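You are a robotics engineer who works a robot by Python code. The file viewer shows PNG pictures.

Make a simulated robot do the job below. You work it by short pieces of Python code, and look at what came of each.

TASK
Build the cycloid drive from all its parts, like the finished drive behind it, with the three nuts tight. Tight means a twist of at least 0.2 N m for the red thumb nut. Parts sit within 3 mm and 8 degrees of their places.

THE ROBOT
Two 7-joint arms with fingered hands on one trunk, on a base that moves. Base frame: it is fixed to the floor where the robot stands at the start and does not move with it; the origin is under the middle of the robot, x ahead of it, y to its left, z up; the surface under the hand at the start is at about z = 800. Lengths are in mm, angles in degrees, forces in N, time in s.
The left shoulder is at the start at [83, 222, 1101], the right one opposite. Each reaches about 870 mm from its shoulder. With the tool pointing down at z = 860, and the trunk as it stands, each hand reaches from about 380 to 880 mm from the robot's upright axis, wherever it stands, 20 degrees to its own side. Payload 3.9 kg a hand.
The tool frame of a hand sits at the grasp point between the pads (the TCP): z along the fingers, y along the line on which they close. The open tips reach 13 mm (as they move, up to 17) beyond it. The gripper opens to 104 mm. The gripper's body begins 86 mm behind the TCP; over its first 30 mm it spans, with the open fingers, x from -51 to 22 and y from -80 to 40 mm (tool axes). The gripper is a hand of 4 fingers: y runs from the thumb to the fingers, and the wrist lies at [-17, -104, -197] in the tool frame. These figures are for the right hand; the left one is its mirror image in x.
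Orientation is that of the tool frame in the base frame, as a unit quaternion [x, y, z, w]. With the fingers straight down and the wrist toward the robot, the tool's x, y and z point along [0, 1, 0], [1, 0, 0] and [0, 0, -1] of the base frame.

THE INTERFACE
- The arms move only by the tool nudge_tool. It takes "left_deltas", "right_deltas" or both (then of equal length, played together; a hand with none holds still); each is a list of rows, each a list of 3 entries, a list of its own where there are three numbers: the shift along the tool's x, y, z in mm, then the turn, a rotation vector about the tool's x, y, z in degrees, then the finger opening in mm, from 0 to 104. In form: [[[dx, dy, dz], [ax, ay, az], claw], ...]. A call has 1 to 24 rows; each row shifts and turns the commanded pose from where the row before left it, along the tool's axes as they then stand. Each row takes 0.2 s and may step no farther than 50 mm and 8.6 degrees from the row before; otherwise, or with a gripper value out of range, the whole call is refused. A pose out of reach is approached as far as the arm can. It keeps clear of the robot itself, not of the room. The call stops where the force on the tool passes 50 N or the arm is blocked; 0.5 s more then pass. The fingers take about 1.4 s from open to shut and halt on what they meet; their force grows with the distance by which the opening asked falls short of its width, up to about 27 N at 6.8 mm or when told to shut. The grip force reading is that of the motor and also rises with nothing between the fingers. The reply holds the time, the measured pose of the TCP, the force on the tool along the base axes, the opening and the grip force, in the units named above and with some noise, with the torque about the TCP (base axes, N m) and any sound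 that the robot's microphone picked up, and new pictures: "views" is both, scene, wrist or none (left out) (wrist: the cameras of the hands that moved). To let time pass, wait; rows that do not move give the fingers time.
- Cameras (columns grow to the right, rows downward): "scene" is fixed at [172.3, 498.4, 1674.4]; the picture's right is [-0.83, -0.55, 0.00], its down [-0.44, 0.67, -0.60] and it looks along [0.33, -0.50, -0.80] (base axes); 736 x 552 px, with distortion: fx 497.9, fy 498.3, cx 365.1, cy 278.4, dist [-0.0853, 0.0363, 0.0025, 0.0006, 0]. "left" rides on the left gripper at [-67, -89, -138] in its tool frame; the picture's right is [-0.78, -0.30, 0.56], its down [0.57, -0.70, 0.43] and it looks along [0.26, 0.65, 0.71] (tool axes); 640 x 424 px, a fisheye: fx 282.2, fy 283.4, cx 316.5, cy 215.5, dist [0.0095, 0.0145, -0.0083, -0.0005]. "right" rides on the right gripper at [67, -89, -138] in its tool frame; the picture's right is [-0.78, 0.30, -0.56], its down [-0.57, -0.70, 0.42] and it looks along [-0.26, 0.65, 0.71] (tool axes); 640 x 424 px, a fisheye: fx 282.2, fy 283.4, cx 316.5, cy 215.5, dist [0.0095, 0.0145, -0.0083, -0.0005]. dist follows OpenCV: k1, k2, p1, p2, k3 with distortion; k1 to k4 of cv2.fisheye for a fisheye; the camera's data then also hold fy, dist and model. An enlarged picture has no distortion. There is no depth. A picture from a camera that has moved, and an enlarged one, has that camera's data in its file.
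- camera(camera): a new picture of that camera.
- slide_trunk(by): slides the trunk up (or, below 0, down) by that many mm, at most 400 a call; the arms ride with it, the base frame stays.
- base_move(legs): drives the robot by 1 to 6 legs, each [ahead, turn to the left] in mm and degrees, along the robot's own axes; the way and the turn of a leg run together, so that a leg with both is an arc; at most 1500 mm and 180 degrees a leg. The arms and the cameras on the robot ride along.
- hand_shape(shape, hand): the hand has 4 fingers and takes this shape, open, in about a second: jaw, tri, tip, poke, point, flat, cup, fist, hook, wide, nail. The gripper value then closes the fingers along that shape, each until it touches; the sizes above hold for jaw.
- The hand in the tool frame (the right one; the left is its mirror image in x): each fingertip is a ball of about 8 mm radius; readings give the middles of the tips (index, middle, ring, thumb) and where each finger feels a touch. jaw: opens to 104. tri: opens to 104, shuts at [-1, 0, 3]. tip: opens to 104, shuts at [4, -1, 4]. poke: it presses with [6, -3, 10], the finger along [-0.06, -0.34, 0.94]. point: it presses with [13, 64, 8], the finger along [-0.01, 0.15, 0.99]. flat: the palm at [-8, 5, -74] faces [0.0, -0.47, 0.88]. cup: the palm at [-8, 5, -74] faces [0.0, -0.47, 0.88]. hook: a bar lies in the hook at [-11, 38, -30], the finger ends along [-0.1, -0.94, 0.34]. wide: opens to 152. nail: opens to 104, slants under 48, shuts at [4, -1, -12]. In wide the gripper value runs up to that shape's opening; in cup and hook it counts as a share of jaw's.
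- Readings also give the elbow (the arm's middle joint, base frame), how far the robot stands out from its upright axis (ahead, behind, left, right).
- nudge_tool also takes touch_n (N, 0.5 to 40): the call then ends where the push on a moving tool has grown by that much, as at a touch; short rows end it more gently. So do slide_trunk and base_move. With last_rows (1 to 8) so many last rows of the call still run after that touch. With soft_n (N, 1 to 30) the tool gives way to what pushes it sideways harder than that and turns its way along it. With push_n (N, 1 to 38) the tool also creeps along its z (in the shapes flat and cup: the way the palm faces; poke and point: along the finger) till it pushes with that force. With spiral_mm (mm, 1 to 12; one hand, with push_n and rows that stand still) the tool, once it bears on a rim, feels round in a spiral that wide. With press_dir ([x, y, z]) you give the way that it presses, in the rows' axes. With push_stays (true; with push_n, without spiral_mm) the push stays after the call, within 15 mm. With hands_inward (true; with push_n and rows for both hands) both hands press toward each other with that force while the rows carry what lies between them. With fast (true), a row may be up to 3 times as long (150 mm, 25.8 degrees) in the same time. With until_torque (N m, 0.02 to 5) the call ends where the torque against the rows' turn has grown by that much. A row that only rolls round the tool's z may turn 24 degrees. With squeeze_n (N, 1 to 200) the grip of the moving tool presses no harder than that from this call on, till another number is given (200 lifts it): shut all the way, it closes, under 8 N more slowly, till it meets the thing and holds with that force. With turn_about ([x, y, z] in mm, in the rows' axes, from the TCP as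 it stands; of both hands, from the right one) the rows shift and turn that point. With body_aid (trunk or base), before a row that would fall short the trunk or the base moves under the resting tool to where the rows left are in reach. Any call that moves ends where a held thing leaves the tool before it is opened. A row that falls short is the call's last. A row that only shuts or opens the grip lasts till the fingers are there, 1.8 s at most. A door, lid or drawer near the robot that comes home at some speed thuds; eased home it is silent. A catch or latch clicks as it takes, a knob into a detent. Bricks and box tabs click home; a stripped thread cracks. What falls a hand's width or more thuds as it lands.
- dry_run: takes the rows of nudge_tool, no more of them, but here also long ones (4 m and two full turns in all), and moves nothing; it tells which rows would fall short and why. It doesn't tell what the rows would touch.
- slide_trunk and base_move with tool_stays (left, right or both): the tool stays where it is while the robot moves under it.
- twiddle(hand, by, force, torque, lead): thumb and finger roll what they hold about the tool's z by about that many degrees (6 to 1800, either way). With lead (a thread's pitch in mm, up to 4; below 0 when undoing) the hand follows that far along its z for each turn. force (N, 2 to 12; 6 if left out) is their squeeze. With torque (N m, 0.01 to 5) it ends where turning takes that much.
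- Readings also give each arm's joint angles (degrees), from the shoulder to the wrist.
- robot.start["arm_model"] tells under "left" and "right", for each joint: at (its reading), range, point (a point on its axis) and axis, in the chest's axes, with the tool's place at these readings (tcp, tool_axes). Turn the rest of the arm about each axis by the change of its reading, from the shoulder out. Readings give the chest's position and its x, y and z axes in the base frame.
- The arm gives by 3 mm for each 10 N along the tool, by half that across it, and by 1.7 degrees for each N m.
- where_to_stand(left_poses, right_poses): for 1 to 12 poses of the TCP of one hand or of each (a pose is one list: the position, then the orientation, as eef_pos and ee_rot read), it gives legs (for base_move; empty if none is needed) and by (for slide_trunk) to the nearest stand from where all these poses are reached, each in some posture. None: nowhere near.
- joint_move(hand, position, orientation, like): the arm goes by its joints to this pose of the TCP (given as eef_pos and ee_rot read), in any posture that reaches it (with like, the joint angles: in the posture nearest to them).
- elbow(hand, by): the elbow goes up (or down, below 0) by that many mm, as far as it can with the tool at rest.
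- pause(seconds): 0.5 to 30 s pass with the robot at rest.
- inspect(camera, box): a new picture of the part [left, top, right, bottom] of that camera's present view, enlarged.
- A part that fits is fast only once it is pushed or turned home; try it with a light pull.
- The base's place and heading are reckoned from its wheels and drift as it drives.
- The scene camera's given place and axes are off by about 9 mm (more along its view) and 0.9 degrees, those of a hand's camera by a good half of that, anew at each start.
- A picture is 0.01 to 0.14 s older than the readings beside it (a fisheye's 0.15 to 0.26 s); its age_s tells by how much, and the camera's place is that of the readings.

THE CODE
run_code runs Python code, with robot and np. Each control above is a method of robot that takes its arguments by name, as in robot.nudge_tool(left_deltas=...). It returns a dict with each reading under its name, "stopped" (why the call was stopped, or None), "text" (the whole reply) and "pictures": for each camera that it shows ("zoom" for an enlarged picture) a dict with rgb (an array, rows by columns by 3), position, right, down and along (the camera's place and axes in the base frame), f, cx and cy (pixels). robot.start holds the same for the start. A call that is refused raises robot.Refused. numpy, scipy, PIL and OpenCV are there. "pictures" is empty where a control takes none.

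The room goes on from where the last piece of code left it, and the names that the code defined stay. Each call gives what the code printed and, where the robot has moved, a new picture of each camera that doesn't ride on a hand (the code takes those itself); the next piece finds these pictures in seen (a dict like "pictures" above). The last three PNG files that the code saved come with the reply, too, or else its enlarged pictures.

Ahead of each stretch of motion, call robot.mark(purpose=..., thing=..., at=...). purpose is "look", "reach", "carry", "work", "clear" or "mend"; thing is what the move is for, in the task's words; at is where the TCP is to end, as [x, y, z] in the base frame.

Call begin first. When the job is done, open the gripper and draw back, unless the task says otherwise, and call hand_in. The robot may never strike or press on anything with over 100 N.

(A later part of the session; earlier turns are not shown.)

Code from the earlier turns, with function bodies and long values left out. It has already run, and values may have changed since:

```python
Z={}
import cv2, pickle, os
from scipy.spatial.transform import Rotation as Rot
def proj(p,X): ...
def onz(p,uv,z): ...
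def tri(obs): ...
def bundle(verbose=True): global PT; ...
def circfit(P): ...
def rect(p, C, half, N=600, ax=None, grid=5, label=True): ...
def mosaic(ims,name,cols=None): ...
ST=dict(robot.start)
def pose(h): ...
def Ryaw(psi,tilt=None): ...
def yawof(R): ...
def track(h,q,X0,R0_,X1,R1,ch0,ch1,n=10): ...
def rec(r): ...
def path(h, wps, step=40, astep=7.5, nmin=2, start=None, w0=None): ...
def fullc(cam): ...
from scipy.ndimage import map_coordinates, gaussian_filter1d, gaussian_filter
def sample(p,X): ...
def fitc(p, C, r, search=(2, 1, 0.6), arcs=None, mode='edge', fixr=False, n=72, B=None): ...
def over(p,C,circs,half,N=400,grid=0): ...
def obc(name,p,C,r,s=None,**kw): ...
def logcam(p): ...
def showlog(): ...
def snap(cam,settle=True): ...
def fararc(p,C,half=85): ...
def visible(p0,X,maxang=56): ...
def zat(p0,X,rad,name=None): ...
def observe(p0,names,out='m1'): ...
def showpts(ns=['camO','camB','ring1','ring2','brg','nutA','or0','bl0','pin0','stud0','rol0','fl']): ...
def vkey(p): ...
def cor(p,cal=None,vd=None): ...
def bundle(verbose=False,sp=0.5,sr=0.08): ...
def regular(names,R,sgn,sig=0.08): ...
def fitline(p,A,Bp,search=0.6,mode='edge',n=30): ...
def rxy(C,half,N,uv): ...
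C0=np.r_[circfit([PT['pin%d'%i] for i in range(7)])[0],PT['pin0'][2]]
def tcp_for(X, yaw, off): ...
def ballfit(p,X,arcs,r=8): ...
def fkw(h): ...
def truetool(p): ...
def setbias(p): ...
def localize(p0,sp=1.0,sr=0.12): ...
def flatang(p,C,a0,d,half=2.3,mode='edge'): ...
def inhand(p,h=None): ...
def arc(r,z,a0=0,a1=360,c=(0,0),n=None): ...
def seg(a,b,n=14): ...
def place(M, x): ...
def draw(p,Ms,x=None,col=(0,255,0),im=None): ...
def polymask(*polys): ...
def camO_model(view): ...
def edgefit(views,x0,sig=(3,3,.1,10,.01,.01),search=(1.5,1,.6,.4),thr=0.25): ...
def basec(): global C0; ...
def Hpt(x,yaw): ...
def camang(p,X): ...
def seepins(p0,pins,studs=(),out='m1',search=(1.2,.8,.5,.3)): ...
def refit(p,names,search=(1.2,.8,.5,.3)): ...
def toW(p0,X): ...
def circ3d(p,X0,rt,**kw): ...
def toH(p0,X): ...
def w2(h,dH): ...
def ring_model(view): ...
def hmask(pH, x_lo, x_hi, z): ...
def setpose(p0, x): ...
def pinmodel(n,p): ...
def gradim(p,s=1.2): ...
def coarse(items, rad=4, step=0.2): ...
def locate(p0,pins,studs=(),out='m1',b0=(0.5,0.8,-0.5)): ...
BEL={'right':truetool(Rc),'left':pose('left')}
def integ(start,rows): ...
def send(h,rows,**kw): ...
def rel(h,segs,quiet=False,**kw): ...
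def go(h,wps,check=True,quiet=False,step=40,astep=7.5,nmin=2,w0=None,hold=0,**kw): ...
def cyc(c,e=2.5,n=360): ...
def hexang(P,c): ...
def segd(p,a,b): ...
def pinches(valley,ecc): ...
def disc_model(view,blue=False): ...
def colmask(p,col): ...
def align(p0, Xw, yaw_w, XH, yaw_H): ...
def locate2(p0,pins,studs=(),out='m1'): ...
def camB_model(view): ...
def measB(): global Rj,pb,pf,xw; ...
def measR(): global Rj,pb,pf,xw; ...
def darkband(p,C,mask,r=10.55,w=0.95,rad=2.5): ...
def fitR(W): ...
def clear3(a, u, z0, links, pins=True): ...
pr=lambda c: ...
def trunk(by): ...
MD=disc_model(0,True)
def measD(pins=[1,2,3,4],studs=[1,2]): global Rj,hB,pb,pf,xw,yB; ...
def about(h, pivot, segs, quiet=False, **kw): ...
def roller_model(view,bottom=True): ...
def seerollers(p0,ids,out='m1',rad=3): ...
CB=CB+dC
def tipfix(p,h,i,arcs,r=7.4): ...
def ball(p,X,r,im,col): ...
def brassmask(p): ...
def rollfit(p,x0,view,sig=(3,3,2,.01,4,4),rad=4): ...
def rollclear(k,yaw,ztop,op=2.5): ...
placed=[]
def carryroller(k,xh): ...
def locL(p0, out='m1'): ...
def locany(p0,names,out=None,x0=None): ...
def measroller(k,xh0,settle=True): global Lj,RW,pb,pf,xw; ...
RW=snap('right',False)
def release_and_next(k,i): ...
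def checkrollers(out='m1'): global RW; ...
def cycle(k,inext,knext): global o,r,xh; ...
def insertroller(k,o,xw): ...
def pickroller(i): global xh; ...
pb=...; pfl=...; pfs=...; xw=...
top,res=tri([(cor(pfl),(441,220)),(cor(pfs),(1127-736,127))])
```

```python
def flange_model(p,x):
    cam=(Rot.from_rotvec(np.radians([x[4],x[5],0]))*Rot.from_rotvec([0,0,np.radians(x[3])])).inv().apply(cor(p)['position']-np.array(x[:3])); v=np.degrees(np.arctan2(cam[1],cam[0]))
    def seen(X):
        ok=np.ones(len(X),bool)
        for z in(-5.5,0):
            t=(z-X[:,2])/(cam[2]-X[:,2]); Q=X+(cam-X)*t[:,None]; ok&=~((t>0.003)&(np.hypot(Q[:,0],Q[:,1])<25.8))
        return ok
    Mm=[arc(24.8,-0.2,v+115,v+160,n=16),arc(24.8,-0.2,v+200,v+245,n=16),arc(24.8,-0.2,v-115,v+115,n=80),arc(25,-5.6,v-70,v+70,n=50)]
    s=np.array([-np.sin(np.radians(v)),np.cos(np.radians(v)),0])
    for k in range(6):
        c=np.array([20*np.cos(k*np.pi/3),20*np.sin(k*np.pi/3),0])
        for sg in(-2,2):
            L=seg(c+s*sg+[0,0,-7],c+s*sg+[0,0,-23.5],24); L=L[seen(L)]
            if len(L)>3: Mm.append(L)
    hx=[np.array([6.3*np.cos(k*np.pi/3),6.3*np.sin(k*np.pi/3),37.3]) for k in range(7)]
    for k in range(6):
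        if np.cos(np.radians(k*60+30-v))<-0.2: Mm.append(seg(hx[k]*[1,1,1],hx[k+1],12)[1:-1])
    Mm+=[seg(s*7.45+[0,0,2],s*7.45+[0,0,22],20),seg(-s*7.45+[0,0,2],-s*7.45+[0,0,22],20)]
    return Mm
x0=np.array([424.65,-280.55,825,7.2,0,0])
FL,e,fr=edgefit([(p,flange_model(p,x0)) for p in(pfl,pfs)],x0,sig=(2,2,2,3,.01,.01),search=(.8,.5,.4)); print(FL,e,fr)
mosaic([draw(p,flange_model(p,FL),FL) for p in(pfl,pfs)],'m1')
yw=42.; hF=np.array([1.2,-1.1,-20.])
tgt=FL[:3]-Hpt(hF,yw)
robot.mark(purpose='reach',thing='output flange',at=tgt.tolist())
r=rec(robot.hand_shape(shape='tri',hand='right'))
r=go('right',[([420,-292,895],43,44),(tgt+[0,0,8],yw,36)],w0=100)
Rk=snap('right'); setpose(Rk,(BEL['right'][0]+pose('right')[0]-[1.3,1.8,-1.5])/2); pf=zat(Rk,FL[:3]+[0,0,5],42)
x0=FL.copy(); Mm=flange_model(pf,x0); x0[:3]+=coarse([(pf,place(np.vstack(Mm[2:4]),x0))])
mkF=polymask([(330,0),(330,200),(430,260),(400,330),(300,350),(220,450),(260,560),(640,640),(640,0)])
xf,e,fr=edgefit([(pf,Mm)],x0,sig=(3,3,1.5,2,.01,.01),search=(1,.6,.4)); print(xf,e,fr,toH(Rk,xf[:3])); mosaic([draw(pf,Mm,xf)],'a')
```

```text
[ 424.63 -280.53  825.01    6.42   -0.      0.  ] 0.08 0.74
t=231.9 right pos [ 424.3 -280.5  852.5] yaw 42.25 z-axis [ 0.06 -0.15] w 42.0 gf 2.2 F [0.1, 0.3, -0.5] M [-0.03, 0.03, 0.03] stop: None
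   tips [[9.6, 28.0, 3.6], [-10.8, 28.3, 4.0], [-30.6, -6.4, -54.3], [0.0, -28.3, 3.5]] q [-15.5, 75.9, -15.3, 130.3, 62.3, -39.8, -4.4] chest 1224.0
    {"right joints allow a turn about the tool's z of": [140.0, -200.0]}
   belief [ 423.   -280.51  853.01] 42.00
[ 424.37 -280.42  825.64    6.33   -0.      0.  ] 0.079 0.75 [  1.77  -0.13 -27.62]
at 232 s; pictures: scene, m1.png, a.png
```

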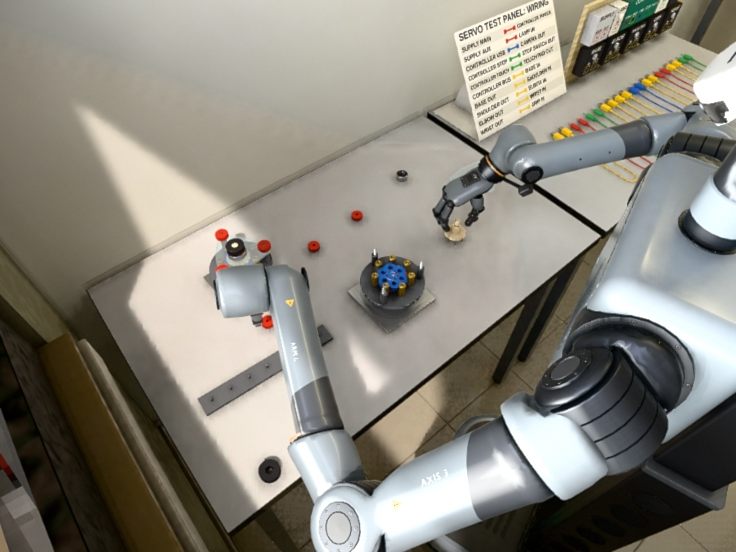

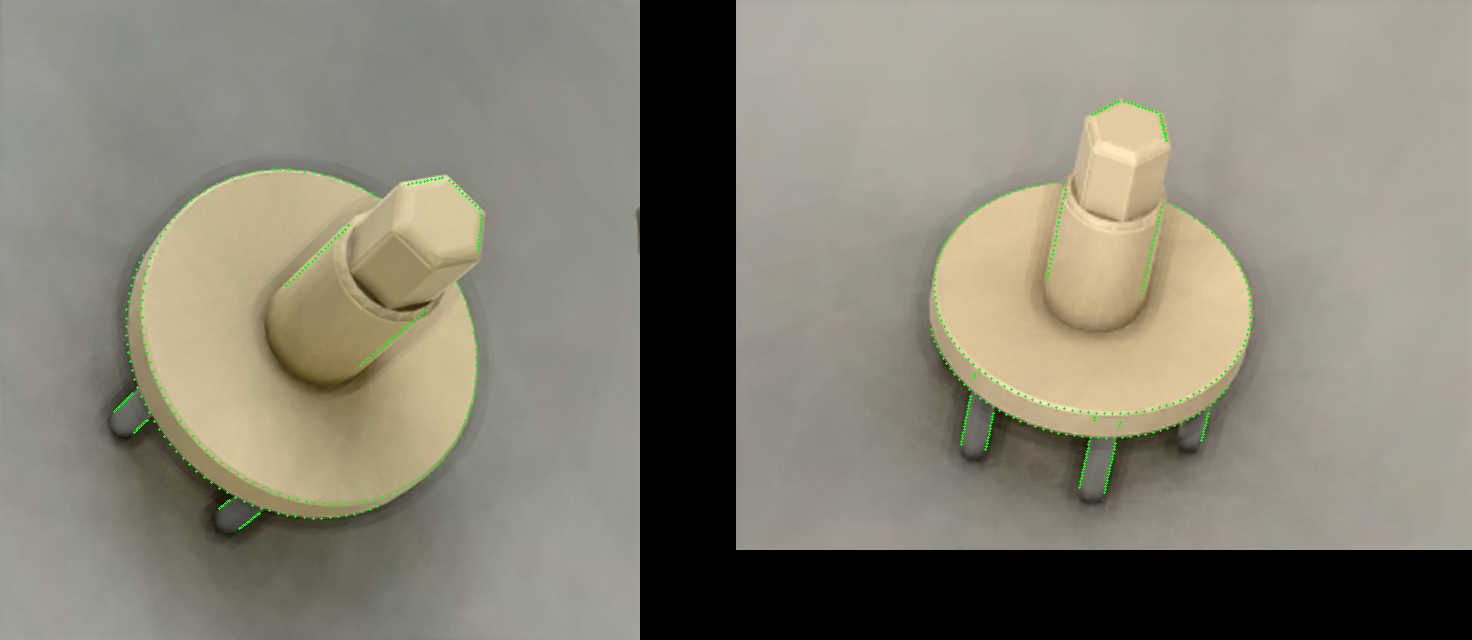

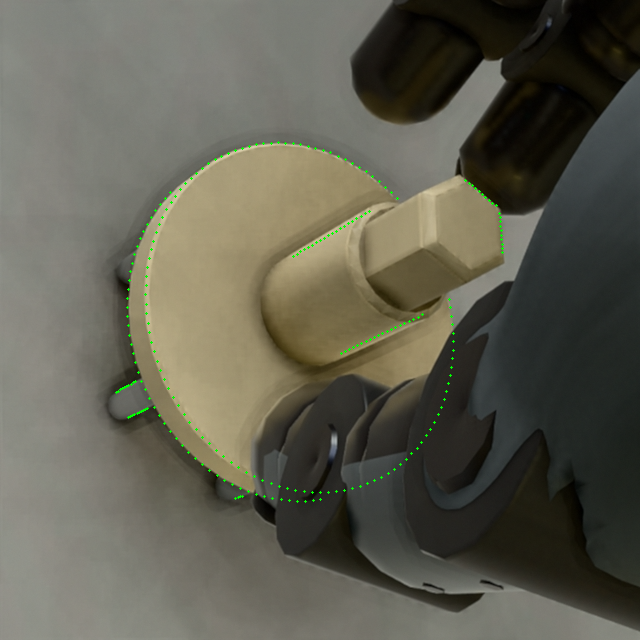

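```python
t=truetool(Rk); BEL['right']=(t[0]-(xf[:3]-FL[:3]),t[1])
d,dy=align(Rk,xf[:3],yawof(t[1]),[0.9,-1.1,-20.],0)
r=rel('right',[(d,0,30,3)],touch_n=3,quiet=True)
r=rel('right',[([0,0,0],0,0,1)],squeeze_n=7)
def beige(p):
    im=p['rgb'].astype(float); m=((im[...,0]>im[...,2]+22)&(im[...,1]>im[...,2]+12)&(im[...,0]<1.35*im[...,1])&(im[...,2]>0.5*im[...,0])&(im[...,0]>90)).astype(np.uint8)
    return cv2.dilate(m,np.ones((7,7),np.uint8))
def fitF(pics,x0,sig,search=(1.5,1,.6,.4),pinsok=True):
    x=np.array(x0,float)
    for it in range(2):
        views=[]
        for p in pics:
            Mm=flange_model(p,x); m=beige(p); npin=len([L for L in Mm if abs(L[0,2]-L[-1,2])>1 and L[0,2]<-5])
            body=[L for L in Mm if not(abs(L[0,2]-L[-1,2])>1 and L[0,2]<-5)]; pins=[L for L in Mm if abs(L[0,2]-L[-1,2])>1 and L[0,2]<-5]
            views.append((p,body,(lambda m:lambda uv:map_coordinates(m,[uv[:,1],uv[:,0]],order=0)>0)(m)))
            if pins and pinsok: views.append((p,pins))
        x,e,fr=edgefit(views,x,sig=sig,search=search if it==0 else search[-2:])
    return x,e,fr
Rk=snap('right'); pf=zat(Rk,truetool(Rk)[0]-[0,0,15],42); pH=inhand(pf)
xh,e,fr=fitF([pH],[0.9,-1.1,-20,FL[3]-42,0,0],(3,3,1.5,3,3,3)); print(xh,e,fr); mosaic([draw(pH,flange_model(pH,xh),xh)],'a')
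```

```text
t=234.8 right pos [ 425.5 -278.4  843.8] yaw 42.25 z-axis [ 0.06 -0.15] w 9.2 gf 5.2 F [0.0, 0.5, -0.6] M [0.0, 0.01, -0.02] stop: None
   tips [[7.8, 11.8, 4.1], [-10.3, 10.2, 3.6], [-30.2, -7.7, -55.3], [-0.7, -14.4, 3.0]] q [-14.9, 74.7, -16.9, 129.5, 60.8, -39.6, -4.6] chest 1224.0
    {'left_mean force': [-0.11, 0.14, -0.08], 'right_mean force': [-0.08, 0.11, 0.08], 'right_touch': [[4.0, 7.1, 4.0], [-5.9, 6.4, 4.7], None, [0.6, -6.7, 2.8]], "right joints allow a turn about the tool's z of": [140.0, -200.0]}
   belief [ 423.22 -280.32  845.01] 42.43
[  0.14   1.01 -18.24 -31.64  -1.3   -1.81] 0.079 0.76
at 235 s; pictures: scene, a.png
```

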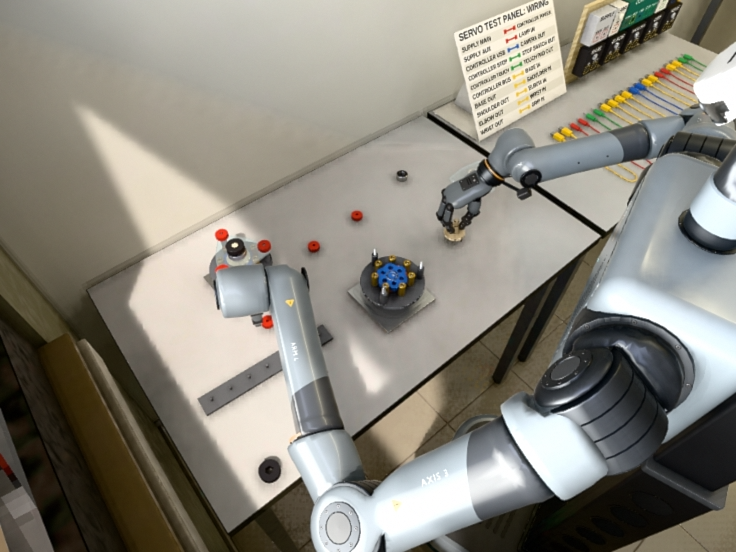

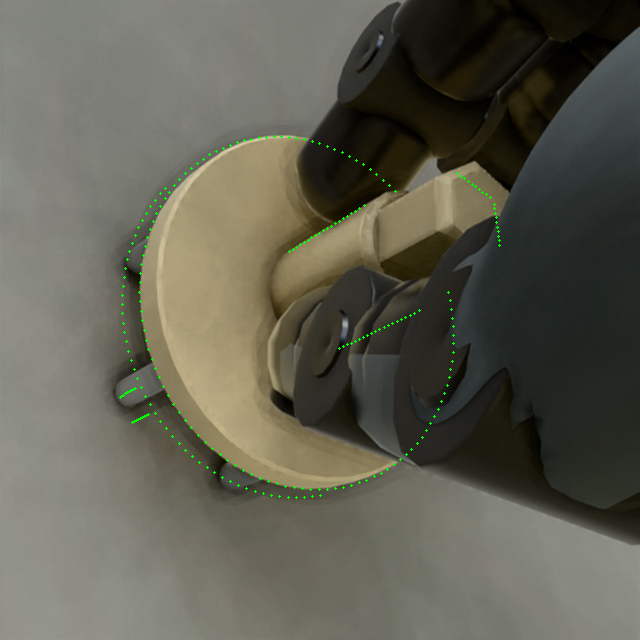

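```python
def scoreF(pics,x):
    s=0
    for p,g,m in pics:
        P=np.vstack(flange_model(p,x)); uv=proj(cor(p),place(P,x)); w=np.where(P[:,2]<-6.5,1,map_coordinates(m,[uv[:,1],uv[:,0]],order=0))
        s+=(map_coordinates(g,[uv[:,1],uv[:,0]],order=1)*w).sum()/len(P)
    return s
def multiF(pics,x0,sig,rad=2.5,n=400):
    G=[(p,gaussian_filter(gradim(p),1.0),beige(p)) for p in pics]; rng=np.random.default_rng(0); x0=np.array(x0,float)
    c=[x0+np.r_[rng.uniform(-rad,rad,2),rng.normal(0,.5),rng.normal(0,1.2),0,0] for i in range(n)]+[x0]
    c.sort(key=lambda x:-scoreF(G,x)); out=[fitF(pics,x,sig,(.8,.6,.4)) for x in c[:4]]; out.sort(key=lambda k:-scoreF(G,k[0])); return out[0]
xh,e,fr=multiF([pH],[1.2,-0.5,-20,FL[3]-42,0,0],(3,3,1,3,3,3)); print(xh,e,fr); mosaic([draw(pH,flange_model(pH,xh),xh)],'a')
```

```text
[  2.7   -0.81 -19.29 -38.88  -1.44   0.14] 0.058 0.8
at 235 s; pictures: a.png
```

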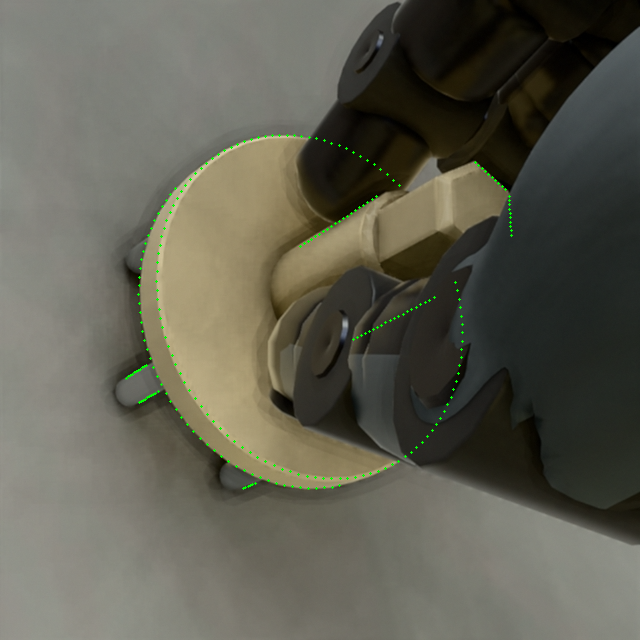

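```python
YF=11.9; yw=YF-xh[3]; tgt=np.r_[C0[:2]-Hpt(xh[:3],yw)[:2],927]
robot.mark(purpose='carry',thing='output flange',at=tgt.tolist())
P_=BEL['right'][0]
r=go('right',[(P_+[0,2,30],43,0),([440,-185,950],46,0),([456,-85,966],50,0),([tgt[0],tgt[1]-1,955],yw,0),(tgt,yw,0)])
def measF():
    global xw,xh,pf,pb,Rk
    Rk=snap('right'); b=BEL['right'][0]; locany(Rk,['pin1','pin2','pin3','pin4','stud1','stud2'],x0=(b+pose('right')[0]-[1.3,1.8,-1.5])/2); print('belief was',b)
    pf=zat(Rk,BEL['right'][0]-[0,0,18],42); pH=inhand(pf); xh,e,fr=multiF([pH],xh,(3,3,1,3,3,3),1.5,150); print('mono',xh,fr)
    ya=yawof(BEL['right'][1]); W=toW(Rk,xh[:3])[0]; tl=Hpt([xh[4],xh[5],0],ya); x0=np.r_[W,ya+xh[3],tl[:2]]
    S1=fullc('scene'); pb=zat(S1,W-[0,0,8],36)
    xw,e,fr=fitF([pf,pb],x0,(3,3,3,3,3,3),(1.2,.8,.6,.4)); o=place(np.array([[0,0,-25.]]),xw)[0]-[*C0[:2],878.1]
    print('both',xw,fr,'in hand',toH(Rk,xw[:3]),'pin tips - disc top',o); mosaic([draw(pb,flange_model(pb,xw),xw),draw(pf,flange_model(pf,xw),xw)],'a'); return o
o=measF()
```

```text
t=237.6 right pos [462.6 -52.7 925. ] yaw 50.63 z-axis [-0.22  0.08] w 7.6 gf 4.7 F [-0.3, -0.8, 0.2] M [-0.01, -0.02, 0.01] stop: None
   tips [[7.8, 11.8, 4.1], [-12.1, 10.4, 3.6], [-30.1, -5.4, -64.4], [0.2, -12.8, 3.0]] q [26.7, 51.9, -46.6, 131.4, 43.9, -65.1, 19.9] chest 1224.0
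    {'right_touch': [[3.5, 7.4, 3.7], [-6.9, 6.9, 3.8], None, [-0.3, -7.0, 3.1]], "right joints allow a turn about the tool's z of": [80.0, -210.0]}
   belief [459.28 -54.15 927.  ] 50.78
right located by ['r3', 'r4', 'stud1', 'stud2'] cost 0.4 [461.82 -53.21 926.05]
belief was [459.28 -54.15 927.  ]
mono [  1.67  -0.78 -18.25 -38.38  -1.3   -0.18] 0.8
both [463.5  -52.31 907.24  13.48  -0.17   0.55] 0.83 in hand [  1.78  -0.77 -18.8 ] pin tips - disc top [1.64 0.18 4.15]
at 238 s; pictures: scene, a.png
```

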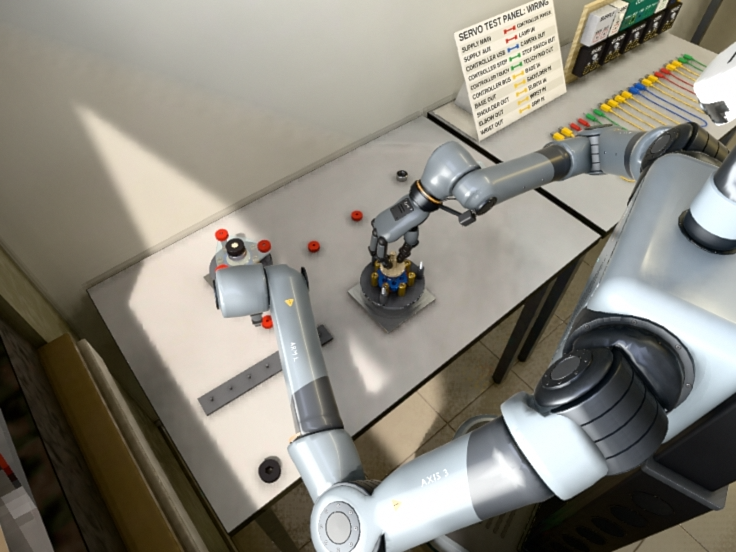

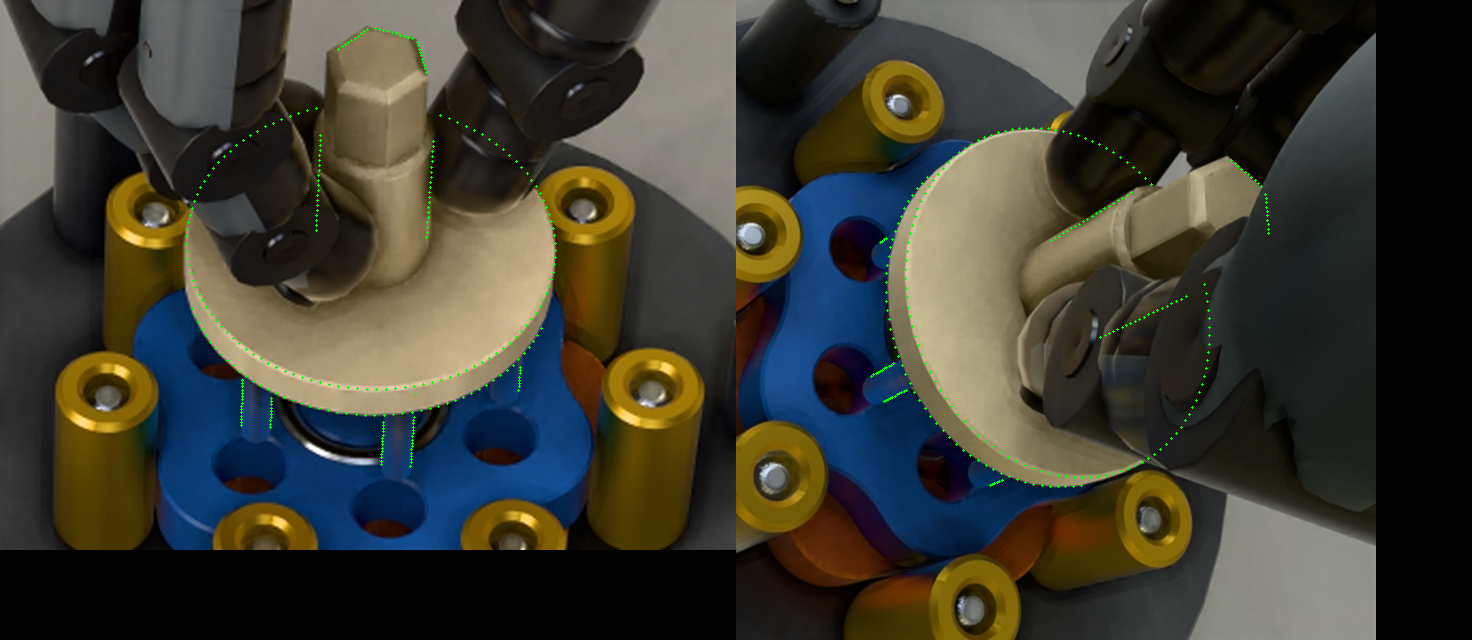

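```python
robot.mark(purpose='carry',thing='output flange',at=[460,-53,903])
r=about('right',xw[:3]-[0,0,25],[([-1.55,0.5,-2.5],[0,0,-1.6],0,2),([0,0,-9.5],[0,0,0],0,4)],touch_n=3)
o=measF()
```

```text
t=239.6 right pos [462.4 -52.  912.8] yaw 49.14 z-axis [-0.07  0.15] w 7.7 gf 5.1 F [-0.1, 0.0, -0.7] M [0.03, 0.04, 0.01] stop: None
   tips [[7.8, 11.8, 4.1], [-12.1, 10.4, 3.6], [-29.8, -5.5, -63.6], [0.2, -12.8, 3.0]] q [25.3, 51.2, -47.6, 131.0, 40.8, -64.5, 21.4] chest 1224.0
    {'right_touch': [[4.1, 6.9, 4.5], [-7.0, 6.7, 3.3], None, [0.2, -7.3, 2.9]], "right joints allow a turn about the tool's z of": [80.0, -210.0]}
right located by ['r1', 'r3', 'stud2'] cost 0.2 [460.11 -52.9  915.01]
belief was [460.24 -52.67 914.05]
mono [  1.8   -0.82 -18.43 -38.93  -1.67   0.17] 0.78
both [461.89 -51.93 896.06  11.46  -0.69   0.38] 0.79 in hand [  1.88  -0.77 -18.95] pin tips - disc top [ 0.1   0.34 -7.04]
at 240 s; pictures: scene, a.png
```

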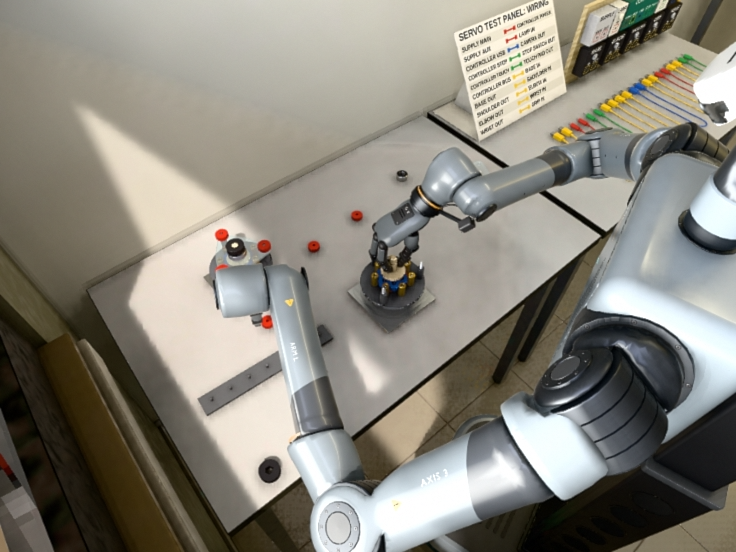

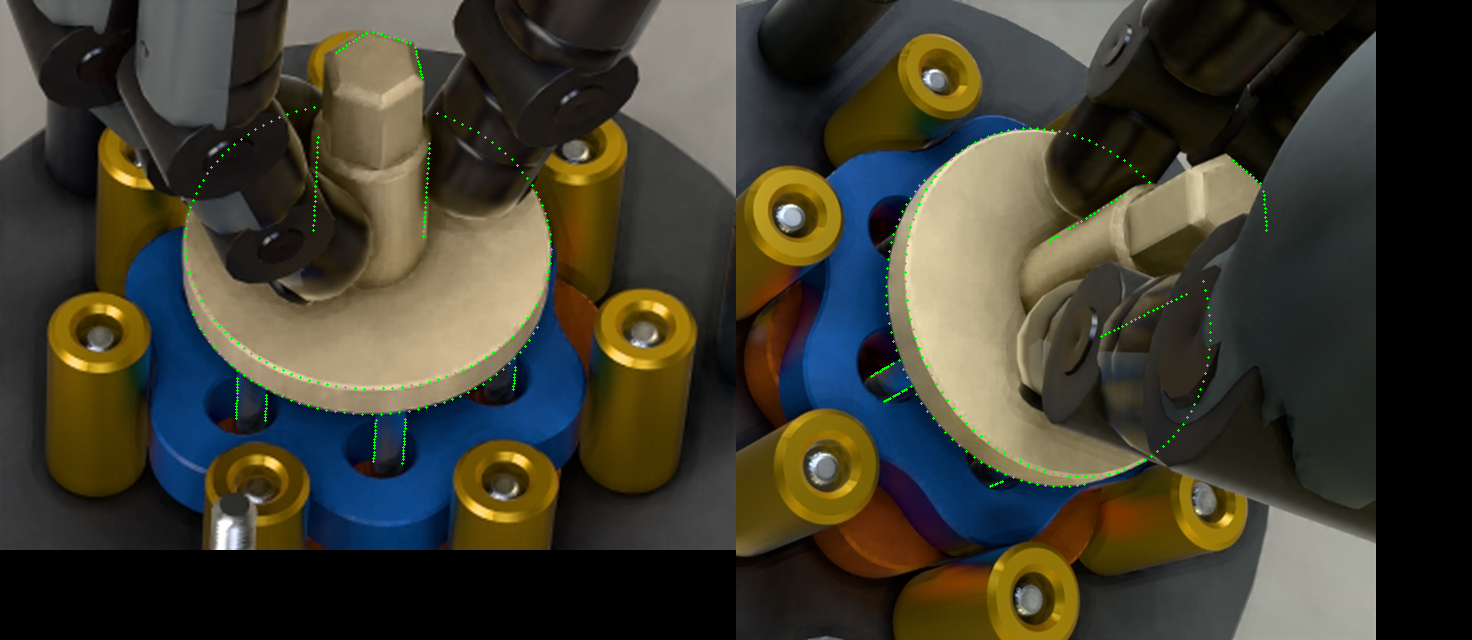

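```python
robot.mark(purpose='carry',thing='output flange',at=[460,-53,903])
r=about('right',xw[:3]-[0,0,25],[([-0.1,-0.4,-1.5],[0.4,-0.2,0.4],0,1),([0,0,-12.5],[0,0,0],0,6)],touch_n=4)
o=measF()
```

```text
t=242.3 right pos [461.  -52.2 901.3] yaw 49.03 z-axis [0.35 0.6 ] w 7.0 gf 5.7 F [0.5, -0.6, 0.1] M [0.01, -0.01, 0.03] stop: stopped in row 7 (right hand): the force on the tool changed by as much as was asked; the commanded pose now lies on the row's line, as far along as the tool got
   tips [[8.3, 11.0, 3.8], [-11.1, 8.9, 3.7], [-29.8, -5.5, -63.6], [-0.9, -11.3, 1.5]] q [23.9, 51.1, -48.4, 130.2, 38.9, -62.6, 20.9] chest 1224.0
    {'right_touch': [[5.2, 7.8, 3.6], [-6.8, 5.4, 9.8], None, [0.9, -5.5, 3.3]], "right joints allow a turn about the tool's z of": [100.0, -210.0], 'stopped in row 7 (right hand)': "the force on the tool changed by as much as was asked; the commanded pose now lies on the row's line, as far along as the tool got"}
right located by ['r1', 'r4', 'stud1', 'stud2'] cost 0.3 [459.52 -53.93 903.06]
belief was [459.86 -53.62 903.29]
mono [  1.58  -0.19 -17.52 -38.71  -0.28   1.28] 0.88
both [461.3  -52.53 884.27  11.01  -0.78   1.56] 0.75 in hand [  2.07  -0.41 -18.8 ] pin tips - disc top [ -1.    -0.3  -18.81]
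at 243 s; pictures: scene, a.png
```

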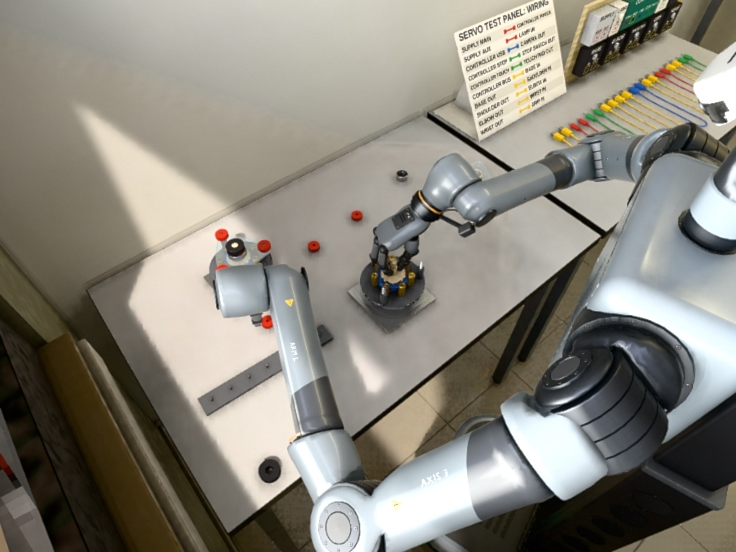

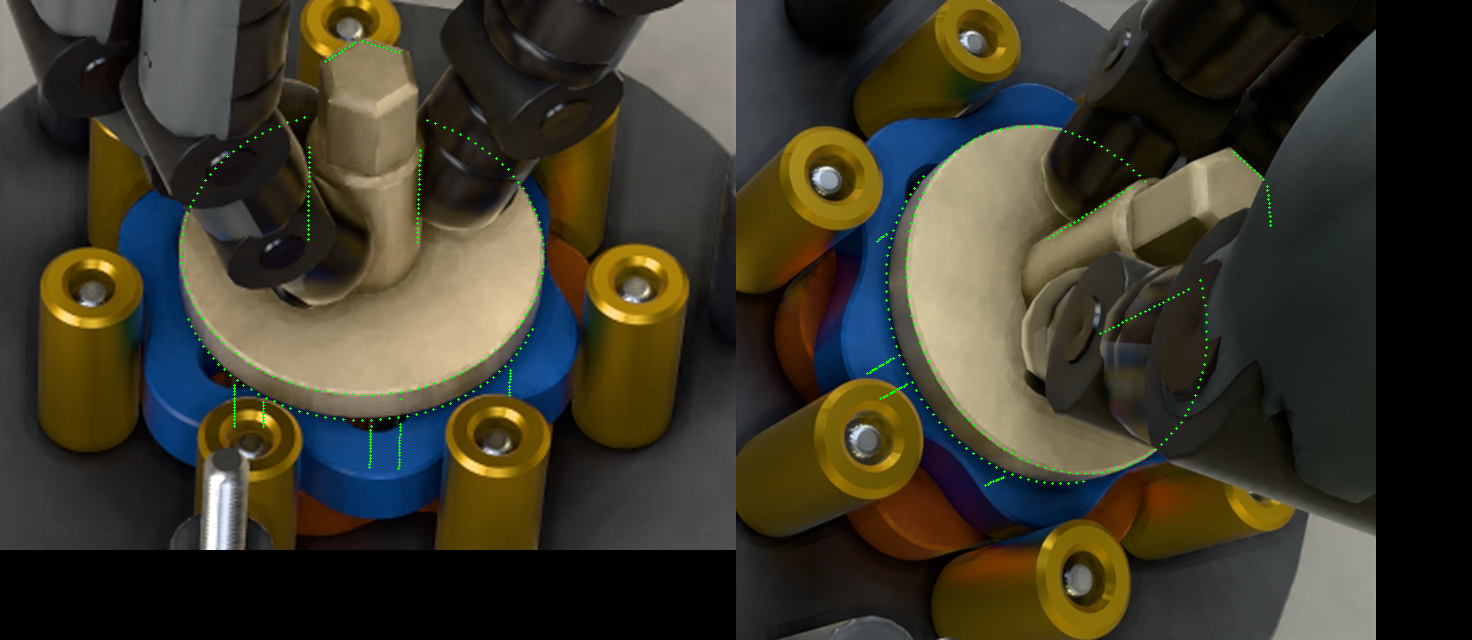

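```python
robot.mark(purpose='clear',thing='output flange',at=[462,-110,965])
r=rel('right',[([0,0,0.3],0,20,1),([0,0,8],0,26,2)],quiet=True)
r=go('right',[(BEL['right'][0]+[0,0,32],49,30),([463,-110,965],38,45)],w0=26)
S1=fullc('scene'); pb=zat(S1,C0+[0,0,8],45); xw,e,fr=fitF([pb],[*C0[:2],884.1,11.5,0,0],(2,2,.05,3,.01,.01),pinsok=False); print('flange',xw,fr,xw[:3]-C0); FLW=xw.copy()
PT['cov']=onz(cor(Z['covS']),(335,285),816.8)[0]; pc=zat(S1,PT['cov']-[0,0,10],72)
c,rr,e=fitc(pc,PT['cov'],19.4,arcs=fararc(pc,PT['cov'],100),search=(2,1,.6)); print(c,rr,e); c2,rr2,e=fitc(pc,c,15.6,arcs=[(40,200)],search=(1,.6)); print(c2,rr2,e)
mosaic([rect(pc,[*c[:2],804.8],72,720,grid=5),draw(pb,flange_model(pb,xw),xw)],'a')
q=np.array(ST['right_joint angles'])
for y in(-45,-30,-13):
    t=track('right',q,*BEL['right'],np.array([481,-500,820.]),Ryaw(y),[0,0,1224],[0,0,1224],10); print(y,[int(k[0][5]) for k in t],t[-1][0].round(),round(t[-1][1],1))
```

```text
t=245.9 right pos [ 464.5 -109.6  962.9] yaw 38.20 z-axis [-0.11  0.31] w 44.5 gf 0.1 F [0.4, 0.0, 0.1] M [-0.03, 0.0, 0.01] stop: None
   tips [[10.7, 30.2, 3.3], [-10.8, 29.1, 4.0], [-29.5, -7.8, -54.1], [-0.5, -31.4, 3.4]] q [20.5, 59.7, -36.1, 138.5, 44.4, -68.7, 29.3] chest 1224.0
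    {"right joints allow a turn about the tool's z of": [120.0, -220.0]}
   belief [ 463. -110.  965.] 38.00
flange [461.95 -52.24 884.11  11.82  -0.    -0.  ] 0.81 [ 0.33  0.33 -2.04]
[ 476.41 -504.11  816.8 ] 19.536277140864968 0.21171647539794805
[ 476.99 -504.96  816.8 ] 15.427599537355377 0.022134774425600127
-45 [-67, -65, -64, -63, -62, -62, -62, -63, -64, -65] [-11.  56. -10. 106.  16. -65.  72.] 0.0
-30 [-66, -64, -61, -59, -57, -56, -55, -54, -54, -53] [-15.  59.  -8. 106.  23. -54.  57.] 0.0
-13 [-65, -62, -58, -54, -51, -49, -47, -45, -43, -42] [-17.  65.  -7. 105.  37. -42.  38.] 0.0
at 246 s; pictures: scene, a.png
```

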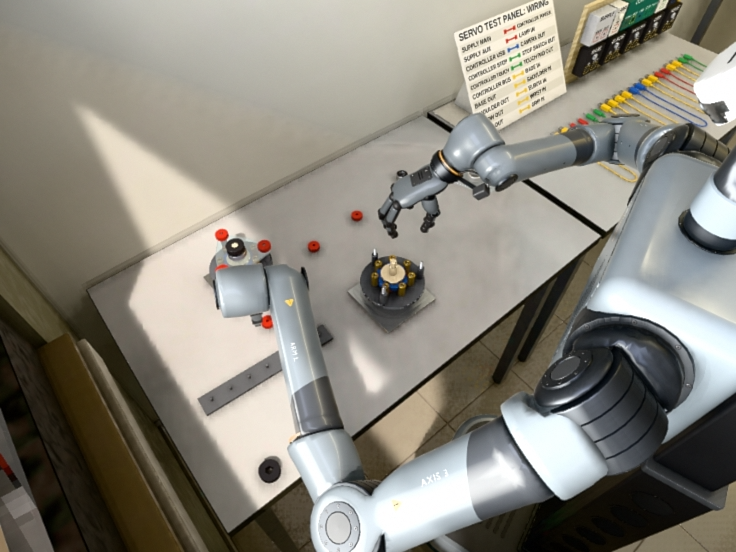

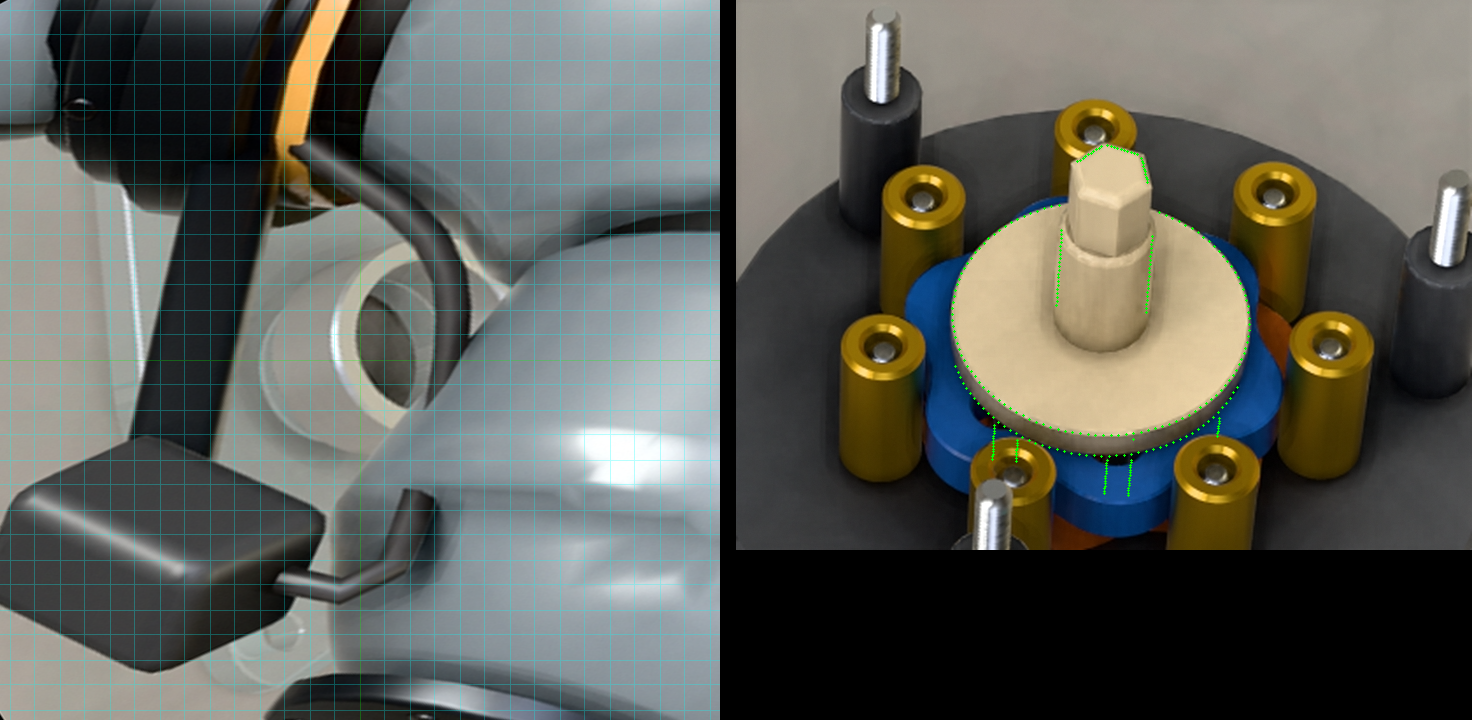

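```python
pc=Z['covS']; c,rr,e=fitc(pc,PT['cov'],19.4,arcs=fararc(pc,PT['cov'],100),search=(2,1,.6)); print(c,rr,e); c2,rr2,e=fitc(pc,c,15.6,search=(1,.6)); print(c2,rr2,e)
for z in (804.3,804.8,805.3,805.8):
    X=onz(cor(pc),[(135,337),(372,193),(478,420)],z); cc,R=circfit(X); print(z,cc,R,np.degrees(np.arctan2(X[:,1]-cc[1],X[:,0]-cc[0])))
mosaic([rect(pc,[*c[:2],804.8],72,1000,grid=5)],'a')
```

```text
[ 477.06 -505.37  816.8 ] 19.37219556947546 0.04700287553425606
[ 476.88 -504.69  816.8 ] 15.200593904904316 0.05628549033219776
804.3 [ 477.5  -506.81] 58.05648365490956 [ 42.91 -77.63 162.5 ]
804.8 [ 477.32 -506.24] 58.023517221931066 [ 42.91 -77.63 162.5 ]
805.3 [ 477.15 -505.66] 57.990550788960384 [ 42.91 -77.63 162.5 ]
805.8 [ 476.97 -505.09] 57.957584355982966 [ 42.91 -77.63 162.5 ]
at 246 s; pictures: a.png
```

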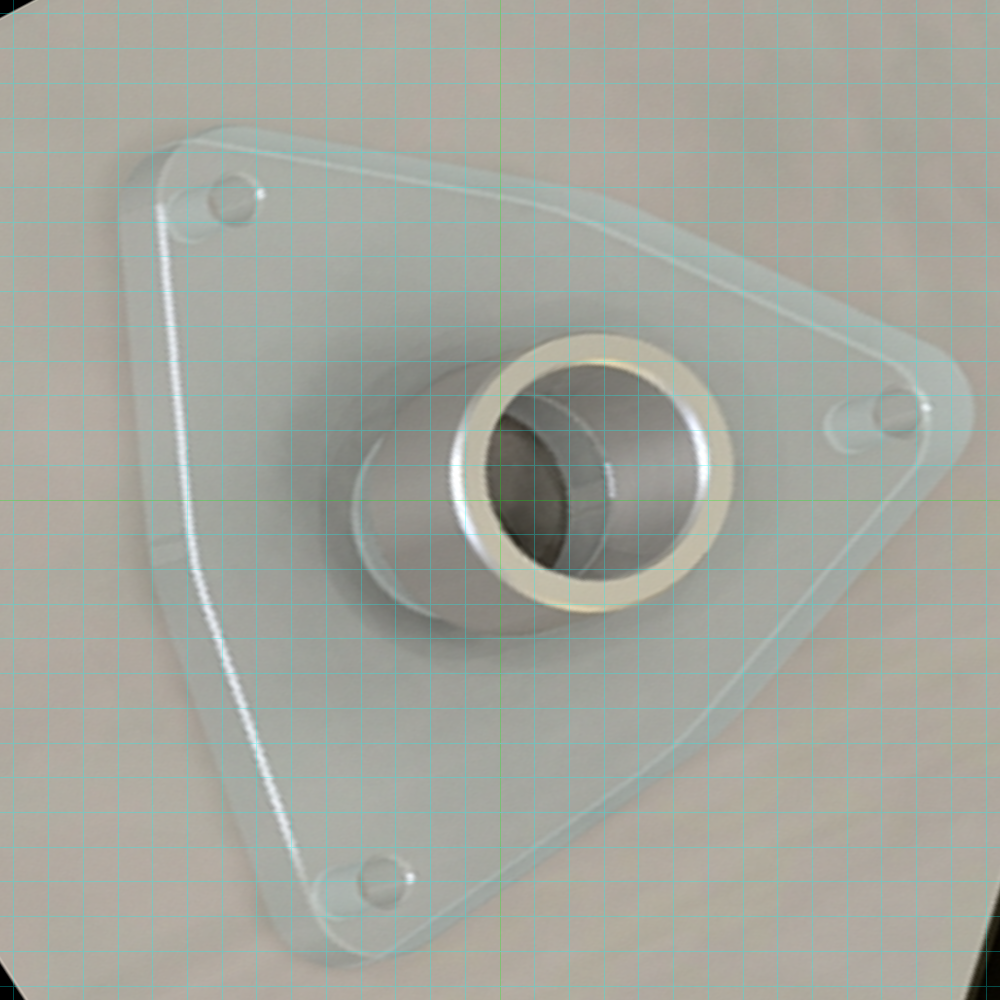

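```python
import inspect as _i
import cv2
from PIL import Image
pS=snap('scene')
Image.fromarray(pS['rgb']).resize((1472,1104),Image.LANCZOS).save('scene.png')
zc=zat(pS,np.array([477,-505,810.]),85,'covS2')
zp=zat(pS,np.array([440,385,810.]),60,'pulS')
print(type(zc), zc.keys() if isinstance(zc,dict) else '')
a=rect(zc,np.array([477,-505,805.5]),80,N=700,grid=10)
b=rect(zp,np.array([440,385,812.]),50,N=700,grid=10)
mosaic([a,b],'m.png')
```

```text
<class 'dict'> dict_keys(['position', 'right', 'down', 'along', 'f', 'cx', 'cy', 'age_s', 'rgb', 'cam'])
at 246 s; pictures: scene, covS2.png, pulS.png, m.png.png
```

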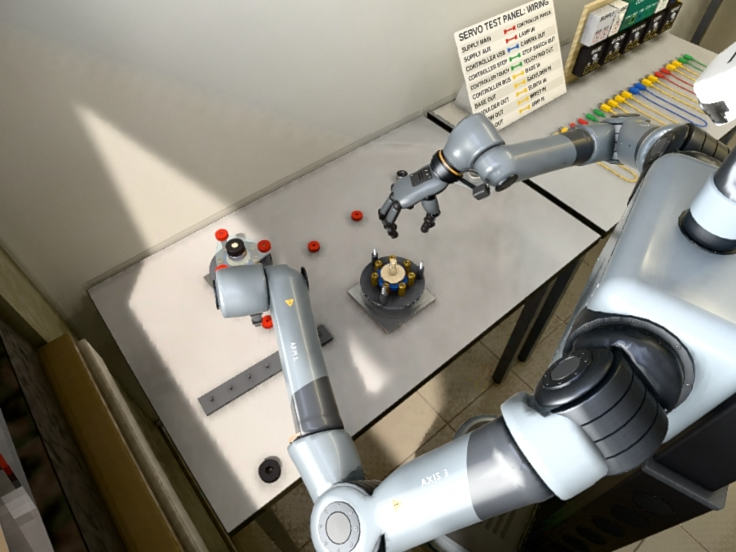

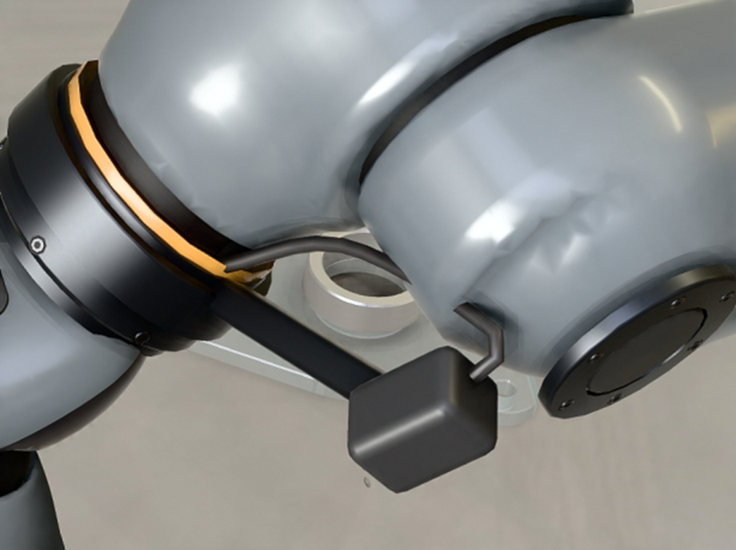

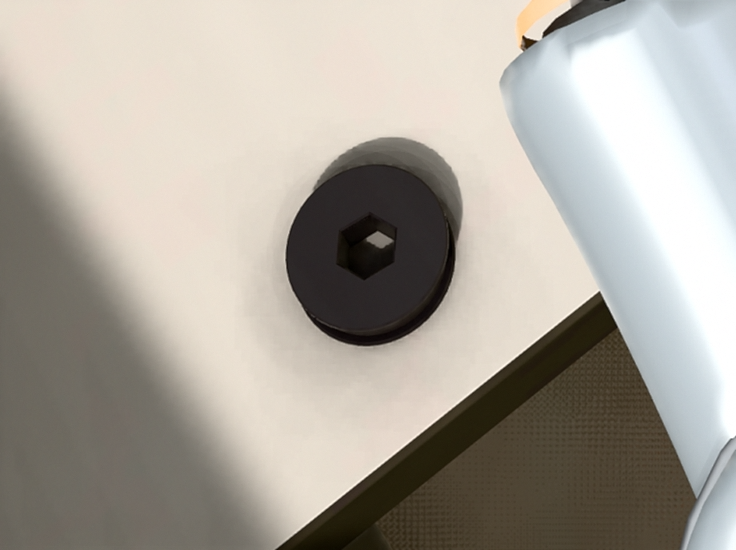

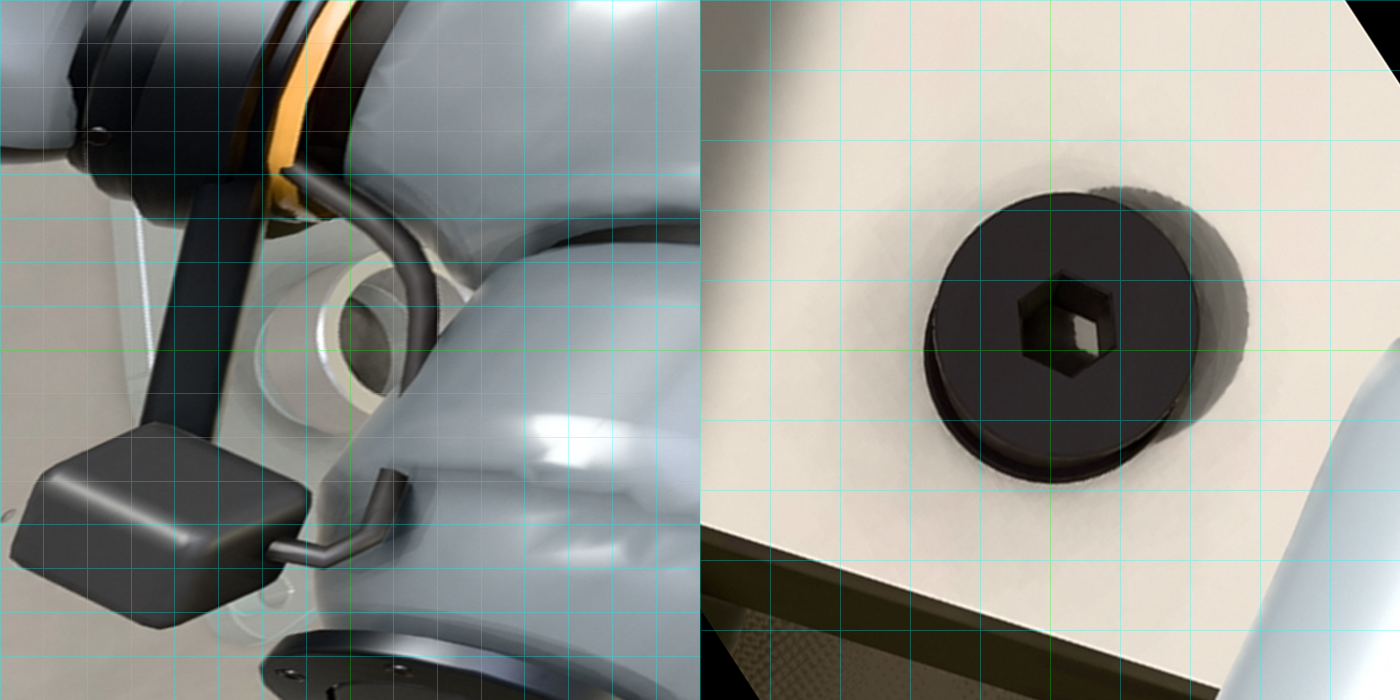

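```python
zs=zat(pS,np.array([757,88,900.]),80,'sampS2')
Image.fromarray(Z['covS']['rgb']).save('c1.png')
ims=[Image.fromarray(Z[k]['rgb']) for k in ['sampL','sampR']]
w=sum(i.width for i in ims); h=max(i.height for i in ims)
M=Image.new('RGB',(w,h)); x=0
for i in ims: M.paste(i,(x,0)); x+=i.width
M.save('c2.png')
```

```text
at 246 s; pictures: sampS2.png, c1.png, c2.png
```

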